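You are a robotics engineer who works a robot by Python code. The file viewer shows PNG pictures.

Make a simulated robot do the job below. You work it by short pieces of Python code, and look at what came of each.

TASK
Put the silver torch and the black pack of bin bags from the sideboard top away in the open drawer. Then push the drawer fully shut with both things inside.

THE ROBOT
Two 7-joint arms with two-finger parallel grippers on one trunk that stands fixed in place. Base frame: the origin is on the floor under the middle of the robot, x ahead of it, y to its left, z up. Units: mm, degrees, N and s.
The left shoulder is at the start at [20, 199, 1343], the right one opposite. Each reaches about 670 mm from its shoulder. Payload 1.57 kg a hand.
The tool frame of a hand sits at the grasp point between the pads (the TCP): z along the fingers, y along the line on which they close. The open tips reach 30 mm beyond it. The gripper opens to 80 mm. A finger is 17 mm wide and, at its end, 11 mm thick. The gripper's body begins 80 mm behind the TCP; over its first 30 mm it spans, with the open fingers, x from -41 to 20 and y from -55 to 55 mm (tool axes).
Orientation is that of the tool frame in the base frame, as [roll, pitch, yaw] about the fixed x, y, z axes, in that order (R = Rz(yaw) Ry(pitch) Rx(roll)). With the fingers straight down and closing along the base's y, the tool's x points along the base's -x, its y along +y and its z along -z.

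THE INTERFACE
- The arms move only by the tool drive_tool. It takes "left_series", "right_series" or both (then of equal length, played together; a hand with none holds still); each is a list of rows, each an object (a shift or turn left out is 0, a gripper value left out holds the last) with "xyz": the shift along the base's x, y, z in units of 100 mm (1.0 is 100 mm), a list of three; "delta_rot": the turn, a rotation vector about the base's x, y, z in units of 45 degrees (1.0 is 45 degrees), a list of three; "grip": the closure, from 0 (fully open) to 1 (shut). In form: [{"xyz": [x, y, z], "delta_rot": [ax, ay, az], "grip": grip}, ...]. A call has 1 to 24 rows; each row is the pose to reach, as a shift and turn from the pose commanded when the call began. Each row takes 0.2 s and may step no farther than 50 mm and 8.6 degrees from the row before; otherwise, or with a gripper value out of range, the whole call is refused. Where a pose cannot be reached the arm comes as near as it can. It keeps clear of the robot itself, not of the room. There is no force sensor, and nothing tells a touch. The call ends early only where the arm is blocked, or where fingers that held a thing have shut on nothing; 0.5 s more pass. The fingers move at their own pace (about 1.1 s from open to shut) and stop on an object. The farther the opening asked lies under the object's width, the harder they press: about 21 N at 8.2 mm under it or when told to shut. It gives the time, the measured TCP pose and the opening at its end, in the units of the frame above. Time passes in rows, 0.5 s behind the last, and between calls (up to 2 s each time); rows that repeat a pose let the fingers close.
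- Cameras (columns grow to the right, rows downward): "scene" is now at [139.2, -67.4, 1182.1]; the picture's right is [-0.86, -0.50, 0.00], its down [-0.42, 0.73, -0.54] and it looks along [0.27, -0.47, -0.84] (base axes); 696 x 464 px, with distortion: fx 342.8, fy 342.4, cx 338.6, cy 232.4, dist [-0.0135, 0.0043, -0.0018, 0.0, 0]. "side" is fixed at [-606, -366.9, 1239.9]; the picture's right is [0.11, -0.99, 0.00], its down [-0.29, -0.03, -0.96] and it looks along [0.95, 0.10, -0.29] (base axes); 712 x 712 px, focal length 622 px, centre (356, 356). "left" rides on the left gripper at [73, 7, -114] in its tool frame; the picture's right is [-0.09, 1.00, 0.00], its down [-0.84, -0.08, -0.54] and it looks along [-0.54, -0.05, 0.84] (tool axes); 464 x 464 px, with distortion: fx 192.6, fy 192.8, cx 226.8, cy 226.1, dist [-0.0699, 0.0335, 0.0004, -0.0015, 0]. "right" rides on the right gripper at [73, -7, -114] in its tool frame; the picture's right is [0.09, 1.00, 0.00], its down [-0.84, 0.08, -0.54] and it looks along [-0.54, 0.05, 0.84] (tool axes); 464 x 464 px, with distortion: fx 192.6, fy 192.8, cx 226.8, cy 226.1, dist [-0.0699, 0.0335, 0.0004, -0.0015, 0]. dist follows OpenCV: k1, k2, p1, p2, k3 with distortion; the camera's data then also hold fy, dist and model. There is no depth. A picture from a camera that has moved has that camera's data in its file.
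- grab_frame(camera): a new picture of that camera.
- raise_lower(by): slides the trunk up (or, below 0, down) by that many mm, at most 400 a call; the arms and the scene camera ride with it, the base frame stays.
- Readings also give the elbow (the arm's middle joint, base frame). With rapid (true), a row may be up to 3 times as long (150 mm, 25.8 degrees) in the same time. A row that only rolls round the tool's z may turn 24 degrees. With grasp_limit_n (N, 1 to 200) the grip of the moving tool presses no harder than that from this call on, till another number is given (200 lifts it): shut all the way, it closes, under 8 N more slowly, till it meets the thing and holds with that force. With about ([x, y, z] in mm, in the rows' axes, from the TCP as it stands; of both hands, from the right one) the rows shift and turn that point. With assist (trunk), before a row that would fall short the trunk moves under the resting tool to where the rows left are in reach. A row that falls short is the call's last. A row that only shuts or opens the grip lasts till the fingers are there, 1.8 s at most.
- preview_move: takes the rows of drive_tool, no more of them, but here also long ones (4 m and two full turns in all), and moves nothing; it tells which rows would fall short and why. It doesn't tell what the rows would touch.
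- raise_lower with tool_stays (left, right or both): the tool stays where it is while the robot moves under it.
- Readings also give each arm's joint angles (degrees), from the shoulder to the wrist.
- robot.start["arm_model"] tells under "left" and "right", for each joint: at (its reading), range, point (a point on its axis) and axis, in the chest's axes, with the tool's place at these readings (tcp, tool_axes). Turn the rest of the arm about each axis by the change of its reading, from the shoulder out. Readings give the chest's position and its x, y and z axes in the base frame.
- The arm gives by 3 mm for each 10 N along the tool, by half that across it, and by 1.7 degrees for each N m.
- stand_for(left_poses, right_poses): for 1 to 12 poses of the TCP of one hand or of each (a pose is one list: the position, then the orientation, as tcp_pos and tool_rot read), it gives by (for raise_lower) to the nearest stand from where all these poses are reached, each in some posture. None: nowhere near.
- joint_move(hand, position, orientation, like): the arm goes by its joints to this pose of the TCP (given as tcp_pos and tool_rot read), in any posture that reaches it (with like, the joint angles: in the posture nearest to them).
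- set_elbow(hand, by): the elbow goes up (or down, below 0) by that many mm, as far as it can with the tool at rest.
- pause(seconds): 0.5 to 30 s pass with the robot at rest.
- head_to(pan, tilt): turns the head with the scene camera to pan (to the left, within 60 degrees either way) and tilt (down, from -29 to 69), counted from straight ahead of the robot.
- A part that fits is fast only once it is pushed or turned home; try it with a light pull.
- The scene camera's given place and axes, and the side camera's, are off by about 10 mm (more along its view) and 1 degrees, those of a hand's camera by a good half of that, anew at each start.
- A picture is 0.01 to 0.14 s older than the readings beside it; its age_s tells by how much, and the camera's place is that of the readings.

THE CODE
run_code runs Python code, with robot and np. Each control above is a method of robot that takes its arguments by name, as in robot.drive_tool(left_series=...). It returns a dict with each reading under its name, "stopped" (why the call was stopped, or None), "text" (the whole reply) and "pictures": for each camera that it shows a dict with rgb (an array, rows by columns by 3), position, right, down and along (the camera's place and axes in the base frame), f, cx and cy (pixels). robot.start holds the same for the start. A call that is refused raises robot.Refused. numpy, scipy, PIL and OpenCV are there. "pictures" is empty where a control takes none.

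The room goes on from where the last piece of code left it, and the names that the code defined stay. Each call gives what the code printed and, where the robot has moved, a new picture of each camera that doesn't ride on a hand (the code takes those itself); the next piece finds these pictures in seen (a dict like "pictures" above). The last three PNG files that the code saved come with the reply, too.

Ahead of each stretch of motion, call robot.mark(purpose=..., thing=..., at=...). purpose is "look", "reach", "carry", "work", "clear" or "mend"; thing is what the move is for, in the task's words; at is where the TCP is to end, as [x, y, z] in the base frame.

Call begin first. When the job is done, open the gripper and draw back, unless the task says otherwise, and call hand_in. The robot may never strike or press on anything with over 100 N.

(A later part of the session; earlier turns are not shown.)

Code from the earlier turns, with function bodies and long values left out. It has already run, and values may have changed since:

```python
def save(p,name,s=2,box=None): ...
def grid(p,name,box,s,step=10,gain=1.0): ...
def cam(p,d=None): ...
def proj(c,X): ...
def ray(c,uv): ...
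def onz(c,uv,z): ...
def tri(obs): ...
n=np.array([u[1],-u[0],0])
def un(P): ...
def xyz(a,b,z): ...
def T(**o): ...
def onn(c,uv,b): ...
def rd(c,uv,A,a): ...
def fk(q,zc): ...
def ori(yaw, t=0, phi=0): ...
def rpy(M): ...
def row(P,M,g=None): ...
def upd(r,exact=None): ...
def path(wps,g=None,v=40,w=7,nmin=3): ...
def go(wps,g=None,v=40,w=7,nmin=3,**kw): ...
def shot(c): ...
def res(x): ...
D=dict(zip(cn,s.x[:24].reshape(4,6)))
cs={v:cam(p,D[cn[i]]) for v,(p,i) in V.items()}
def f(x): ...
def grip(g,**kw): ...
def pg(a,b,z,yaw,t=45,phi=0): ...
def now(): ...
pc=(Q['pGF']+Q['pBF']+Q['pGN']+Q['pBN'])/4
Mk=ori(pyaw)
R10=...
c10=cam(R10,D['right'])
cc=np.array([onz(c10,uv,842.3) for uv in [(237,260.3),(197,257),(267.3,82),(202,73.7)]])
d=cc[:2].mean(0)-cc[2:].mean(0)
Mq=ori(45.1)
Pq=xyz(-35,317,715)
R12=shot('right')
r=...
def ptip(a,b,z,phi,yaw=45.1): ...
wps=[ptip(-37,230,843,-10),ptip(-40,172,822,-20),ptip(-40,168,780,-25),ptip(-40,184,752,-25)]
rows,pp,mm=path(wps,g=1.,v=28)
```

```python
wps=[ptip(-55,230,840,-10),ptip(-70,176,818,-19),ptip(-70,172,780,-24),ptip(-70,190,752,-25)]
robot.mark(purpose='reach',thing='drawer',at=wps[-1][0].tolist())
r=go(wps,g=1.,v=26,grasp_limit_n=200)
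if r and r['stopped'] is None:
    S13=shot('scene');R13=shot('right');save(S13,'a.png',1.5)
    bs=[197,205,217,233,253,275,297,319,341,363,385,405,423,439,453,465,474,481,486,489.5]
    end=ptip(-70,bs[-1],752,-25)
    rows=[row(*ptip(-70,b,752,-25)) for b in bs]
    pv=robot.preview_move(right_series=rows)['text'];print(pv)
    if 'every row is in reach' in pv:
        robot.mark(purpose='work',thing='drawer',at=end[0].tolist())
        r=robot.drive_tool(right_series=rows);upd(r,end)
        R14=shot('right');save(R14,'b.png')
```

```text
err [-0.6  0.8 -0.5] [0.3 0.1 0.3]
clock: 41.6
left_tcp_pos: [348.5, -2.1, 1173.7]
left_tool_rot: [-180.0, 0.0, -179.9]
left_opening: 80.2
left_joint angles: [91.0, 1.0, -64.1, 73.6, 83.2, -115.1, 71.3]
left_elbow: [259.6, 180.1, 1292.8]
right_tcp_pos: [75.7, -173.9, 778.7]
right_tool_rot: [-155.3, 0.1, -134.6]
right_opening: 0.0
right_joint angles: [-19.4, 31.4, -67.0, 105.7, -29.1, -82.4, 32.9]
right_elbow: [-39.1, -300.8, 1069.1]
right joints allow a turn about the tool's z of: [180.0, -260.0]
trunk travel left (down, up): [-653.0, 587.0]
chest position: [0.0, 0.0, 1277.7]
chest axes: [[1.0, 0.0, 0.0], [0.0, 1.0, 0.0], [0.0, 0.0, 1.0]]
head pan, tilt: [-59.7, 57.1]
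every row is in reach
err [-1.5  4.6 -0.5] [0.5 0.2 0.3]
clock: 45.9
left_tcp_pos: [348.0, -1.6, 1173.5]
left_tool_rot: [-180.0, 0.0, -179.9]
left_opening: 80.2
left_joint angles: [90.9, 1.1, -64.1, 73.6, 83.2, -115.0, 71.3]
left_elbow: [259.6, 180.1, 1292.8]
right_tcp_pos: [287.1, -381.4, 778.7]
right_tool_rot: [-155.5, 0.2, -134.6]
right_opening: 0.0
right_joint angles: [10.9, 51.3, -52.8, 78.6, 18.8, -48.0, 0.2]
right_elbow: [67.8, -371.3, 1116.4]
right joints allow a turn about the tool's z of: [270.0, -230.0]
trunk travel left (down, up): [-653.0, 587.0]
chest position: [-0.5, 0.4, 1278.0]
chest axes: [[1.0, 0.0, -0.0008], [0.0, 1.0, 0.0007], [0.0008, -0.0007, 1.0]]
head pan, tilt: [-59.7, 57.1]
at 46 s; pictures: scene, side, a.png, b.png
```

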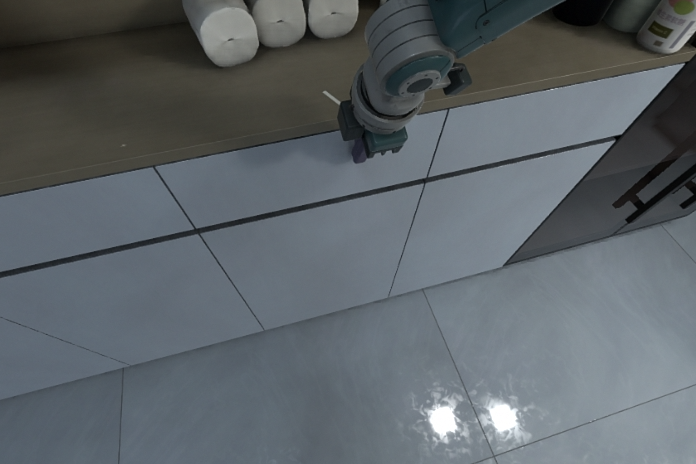

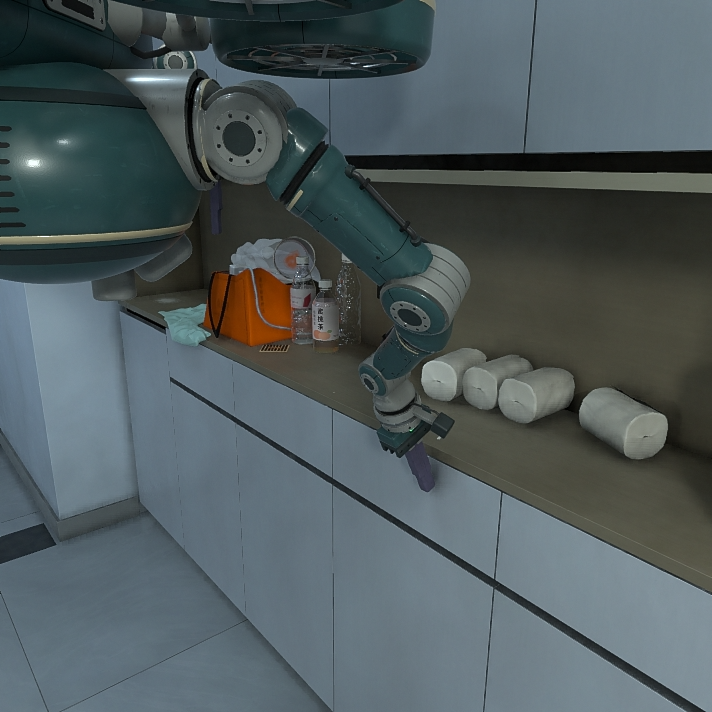

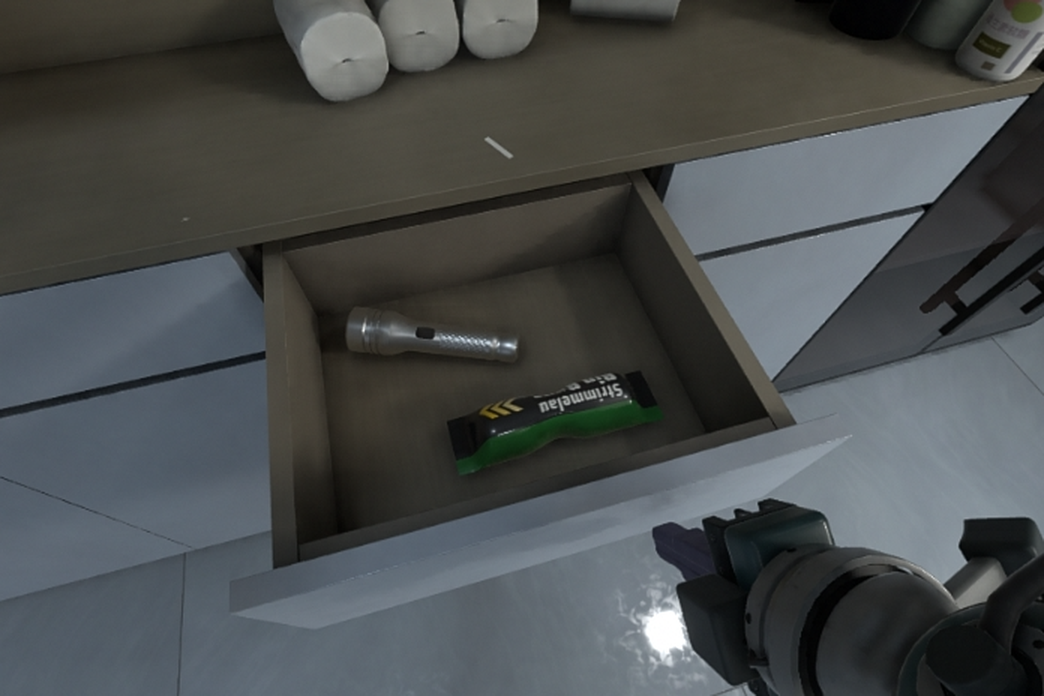

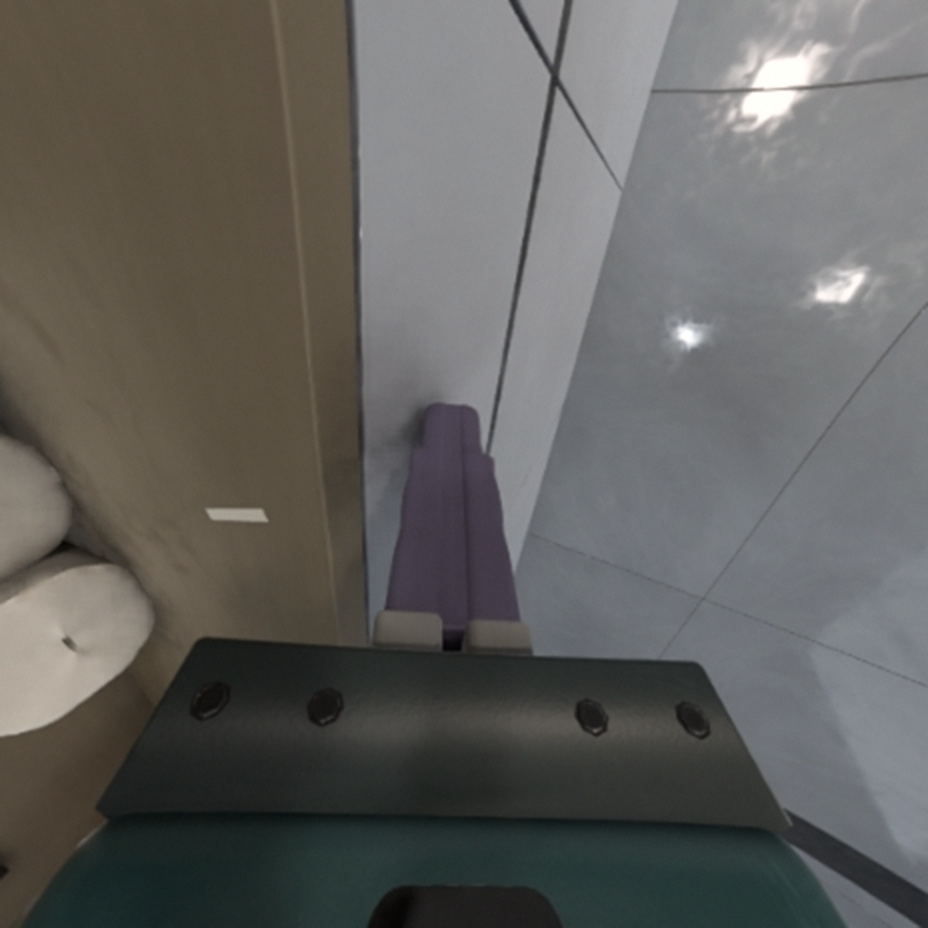

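```python
wps=[ptip(-70,420,765,-23),ptip(-70,335,810,-15)]
rows,pp,mm=path(wps,v=28)
for rw,p in zip(rows,pp):
    if p@n<425: rw['grip']=0.
robot.mark(purpose='clear',thing='drawer',at=wps[-1][0].tolist())
r=robot.drive_tool(right_series=rows);upd(r)
save(seen['scene'],'a.png',4,(130,80,480,260));save(seen['side'],'b.png',4,(300,380,560,620));save(shot('right'),'c.png')
```

```text
clock: 48.0
left_tcp_pos: [348.5, -2.1, 1173.7]
left_tool_rot: [-180.0, 0.0, -179.9]
left_opening: 80.2
left_joint angles: [91.0, 1.1, -64.1, 73.6, 83.2, -115.1, 71.3]
left_elbow: [259.6, 180.1, 1292.8]
right_tcp_pos: [183.0, -284.4, 840.6]
right_tool_rot: [-164.2, -0.1, -134.9]
right_opening: 79.9
right_joint angles: [-4.6, 62.4, -51.6, 122.2, 15.5, -71.9, 18.1]
right_elbow: [25.1, -399.4, 1145.2]
right joints allow a turn about the tool's z of: [230.0, -210.0]
trunk travel left (down, up): [-653.0, 587.0]
chest position: [0.0, 0.0, 1277.9]
chest axes: [[1.0, 0.0, 0.0], [0.0, 1.0, 0.0], [0.0, 0.0, 1.0]]
head pan, tilt: [-59.7, 57.1]
at 48 s; pictures: scene, side, a.png, b.png, c.png
```

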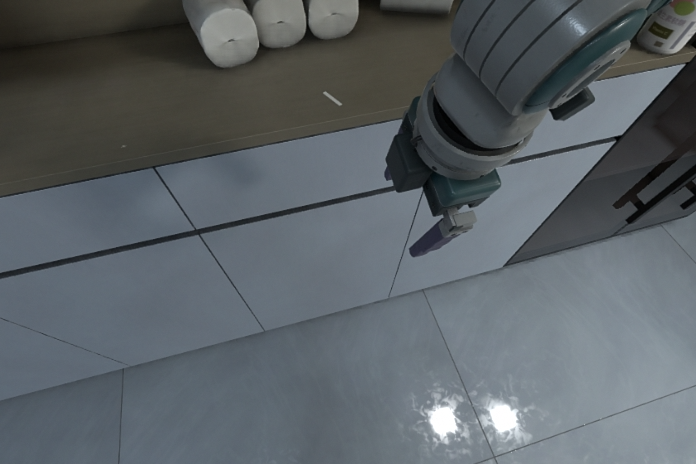

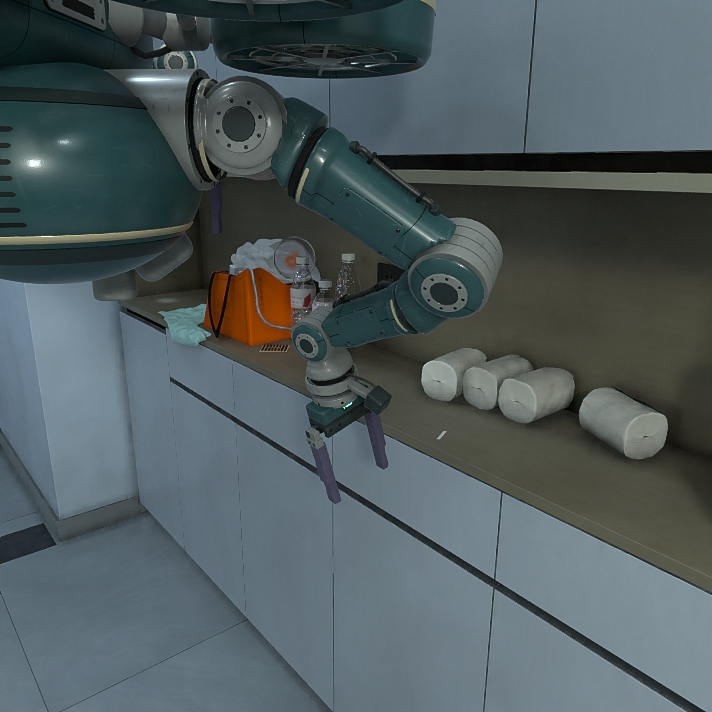

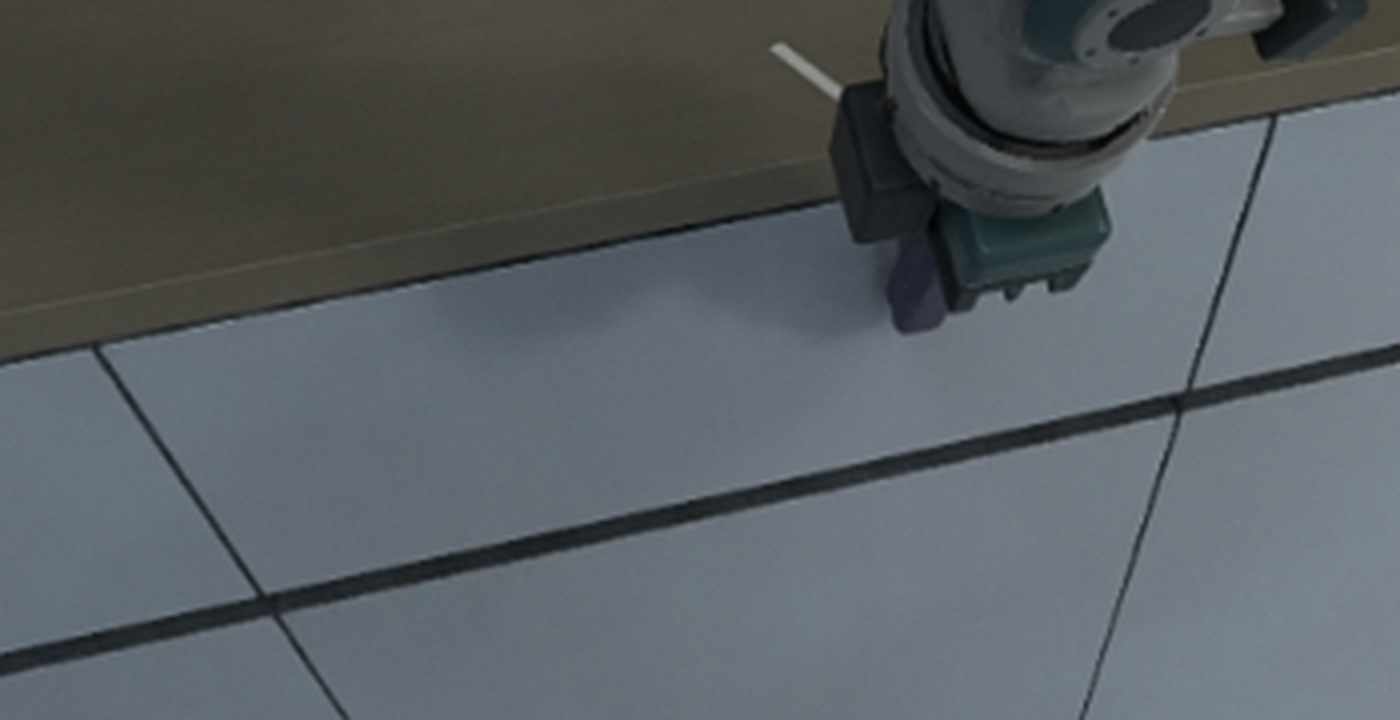

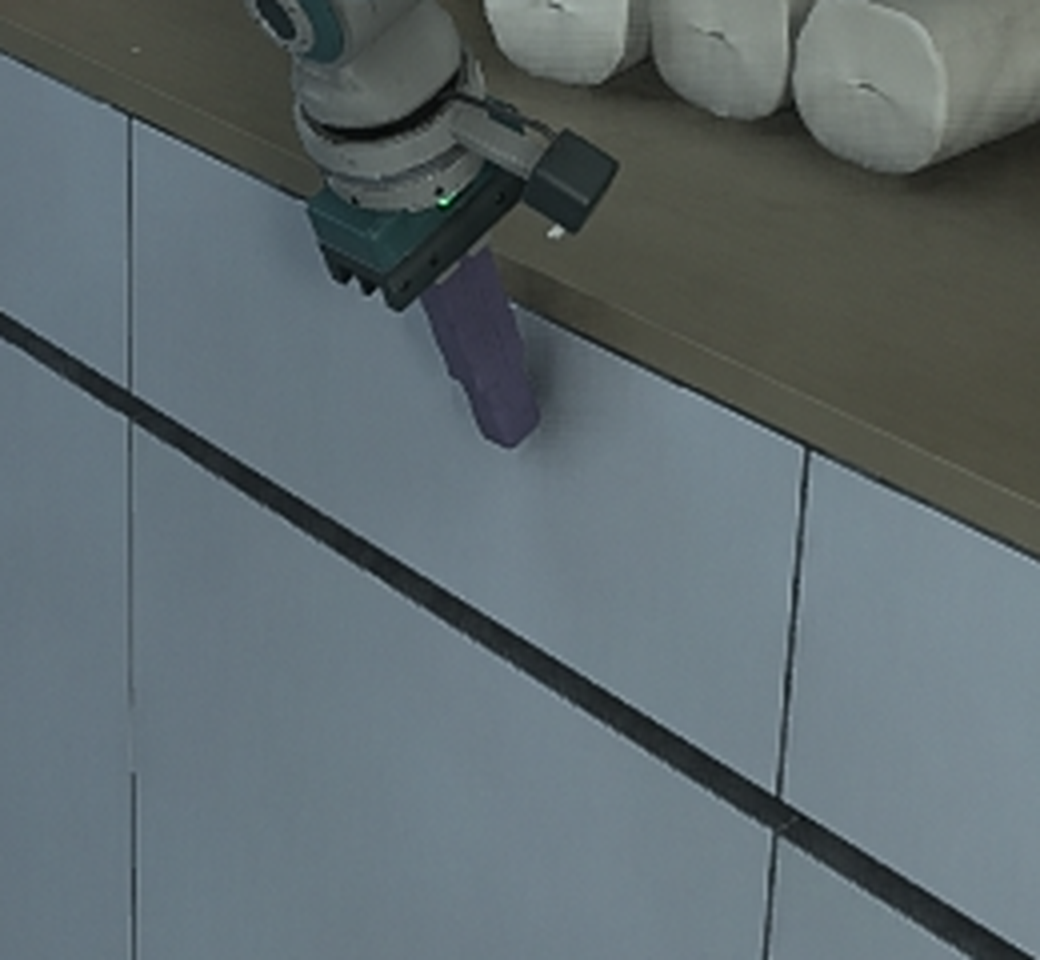

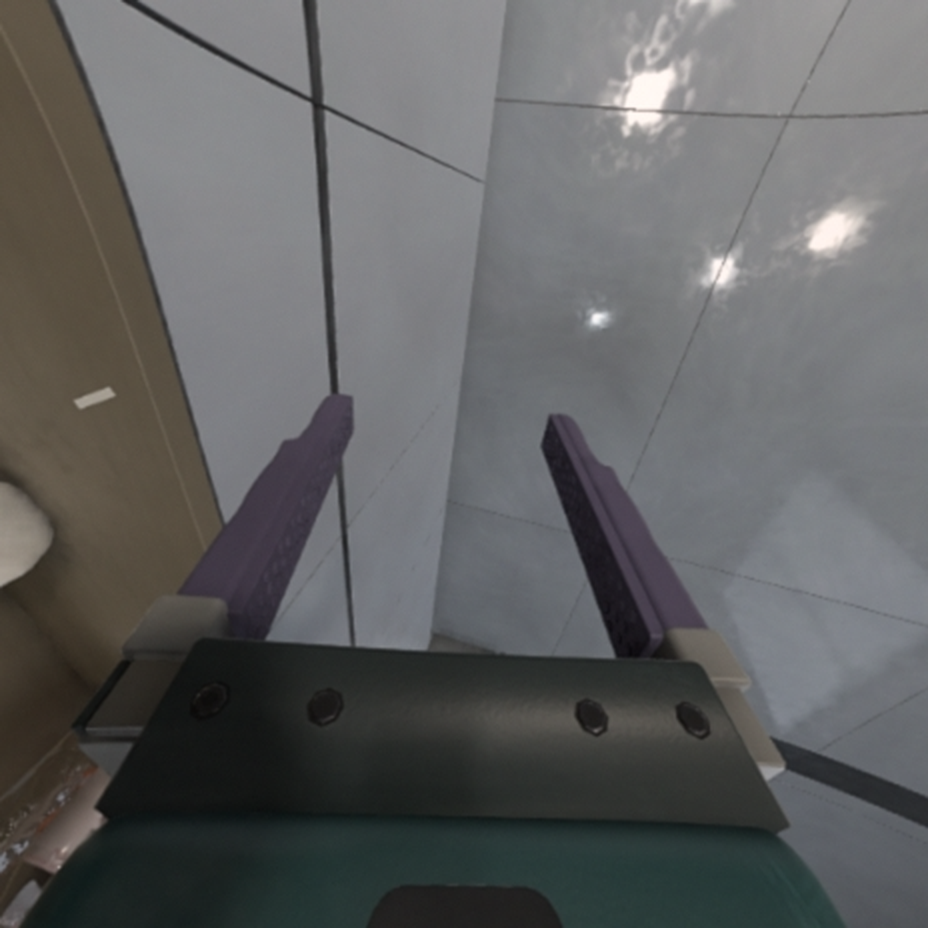

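Request:
hand_in()

```text
Handed in.
```

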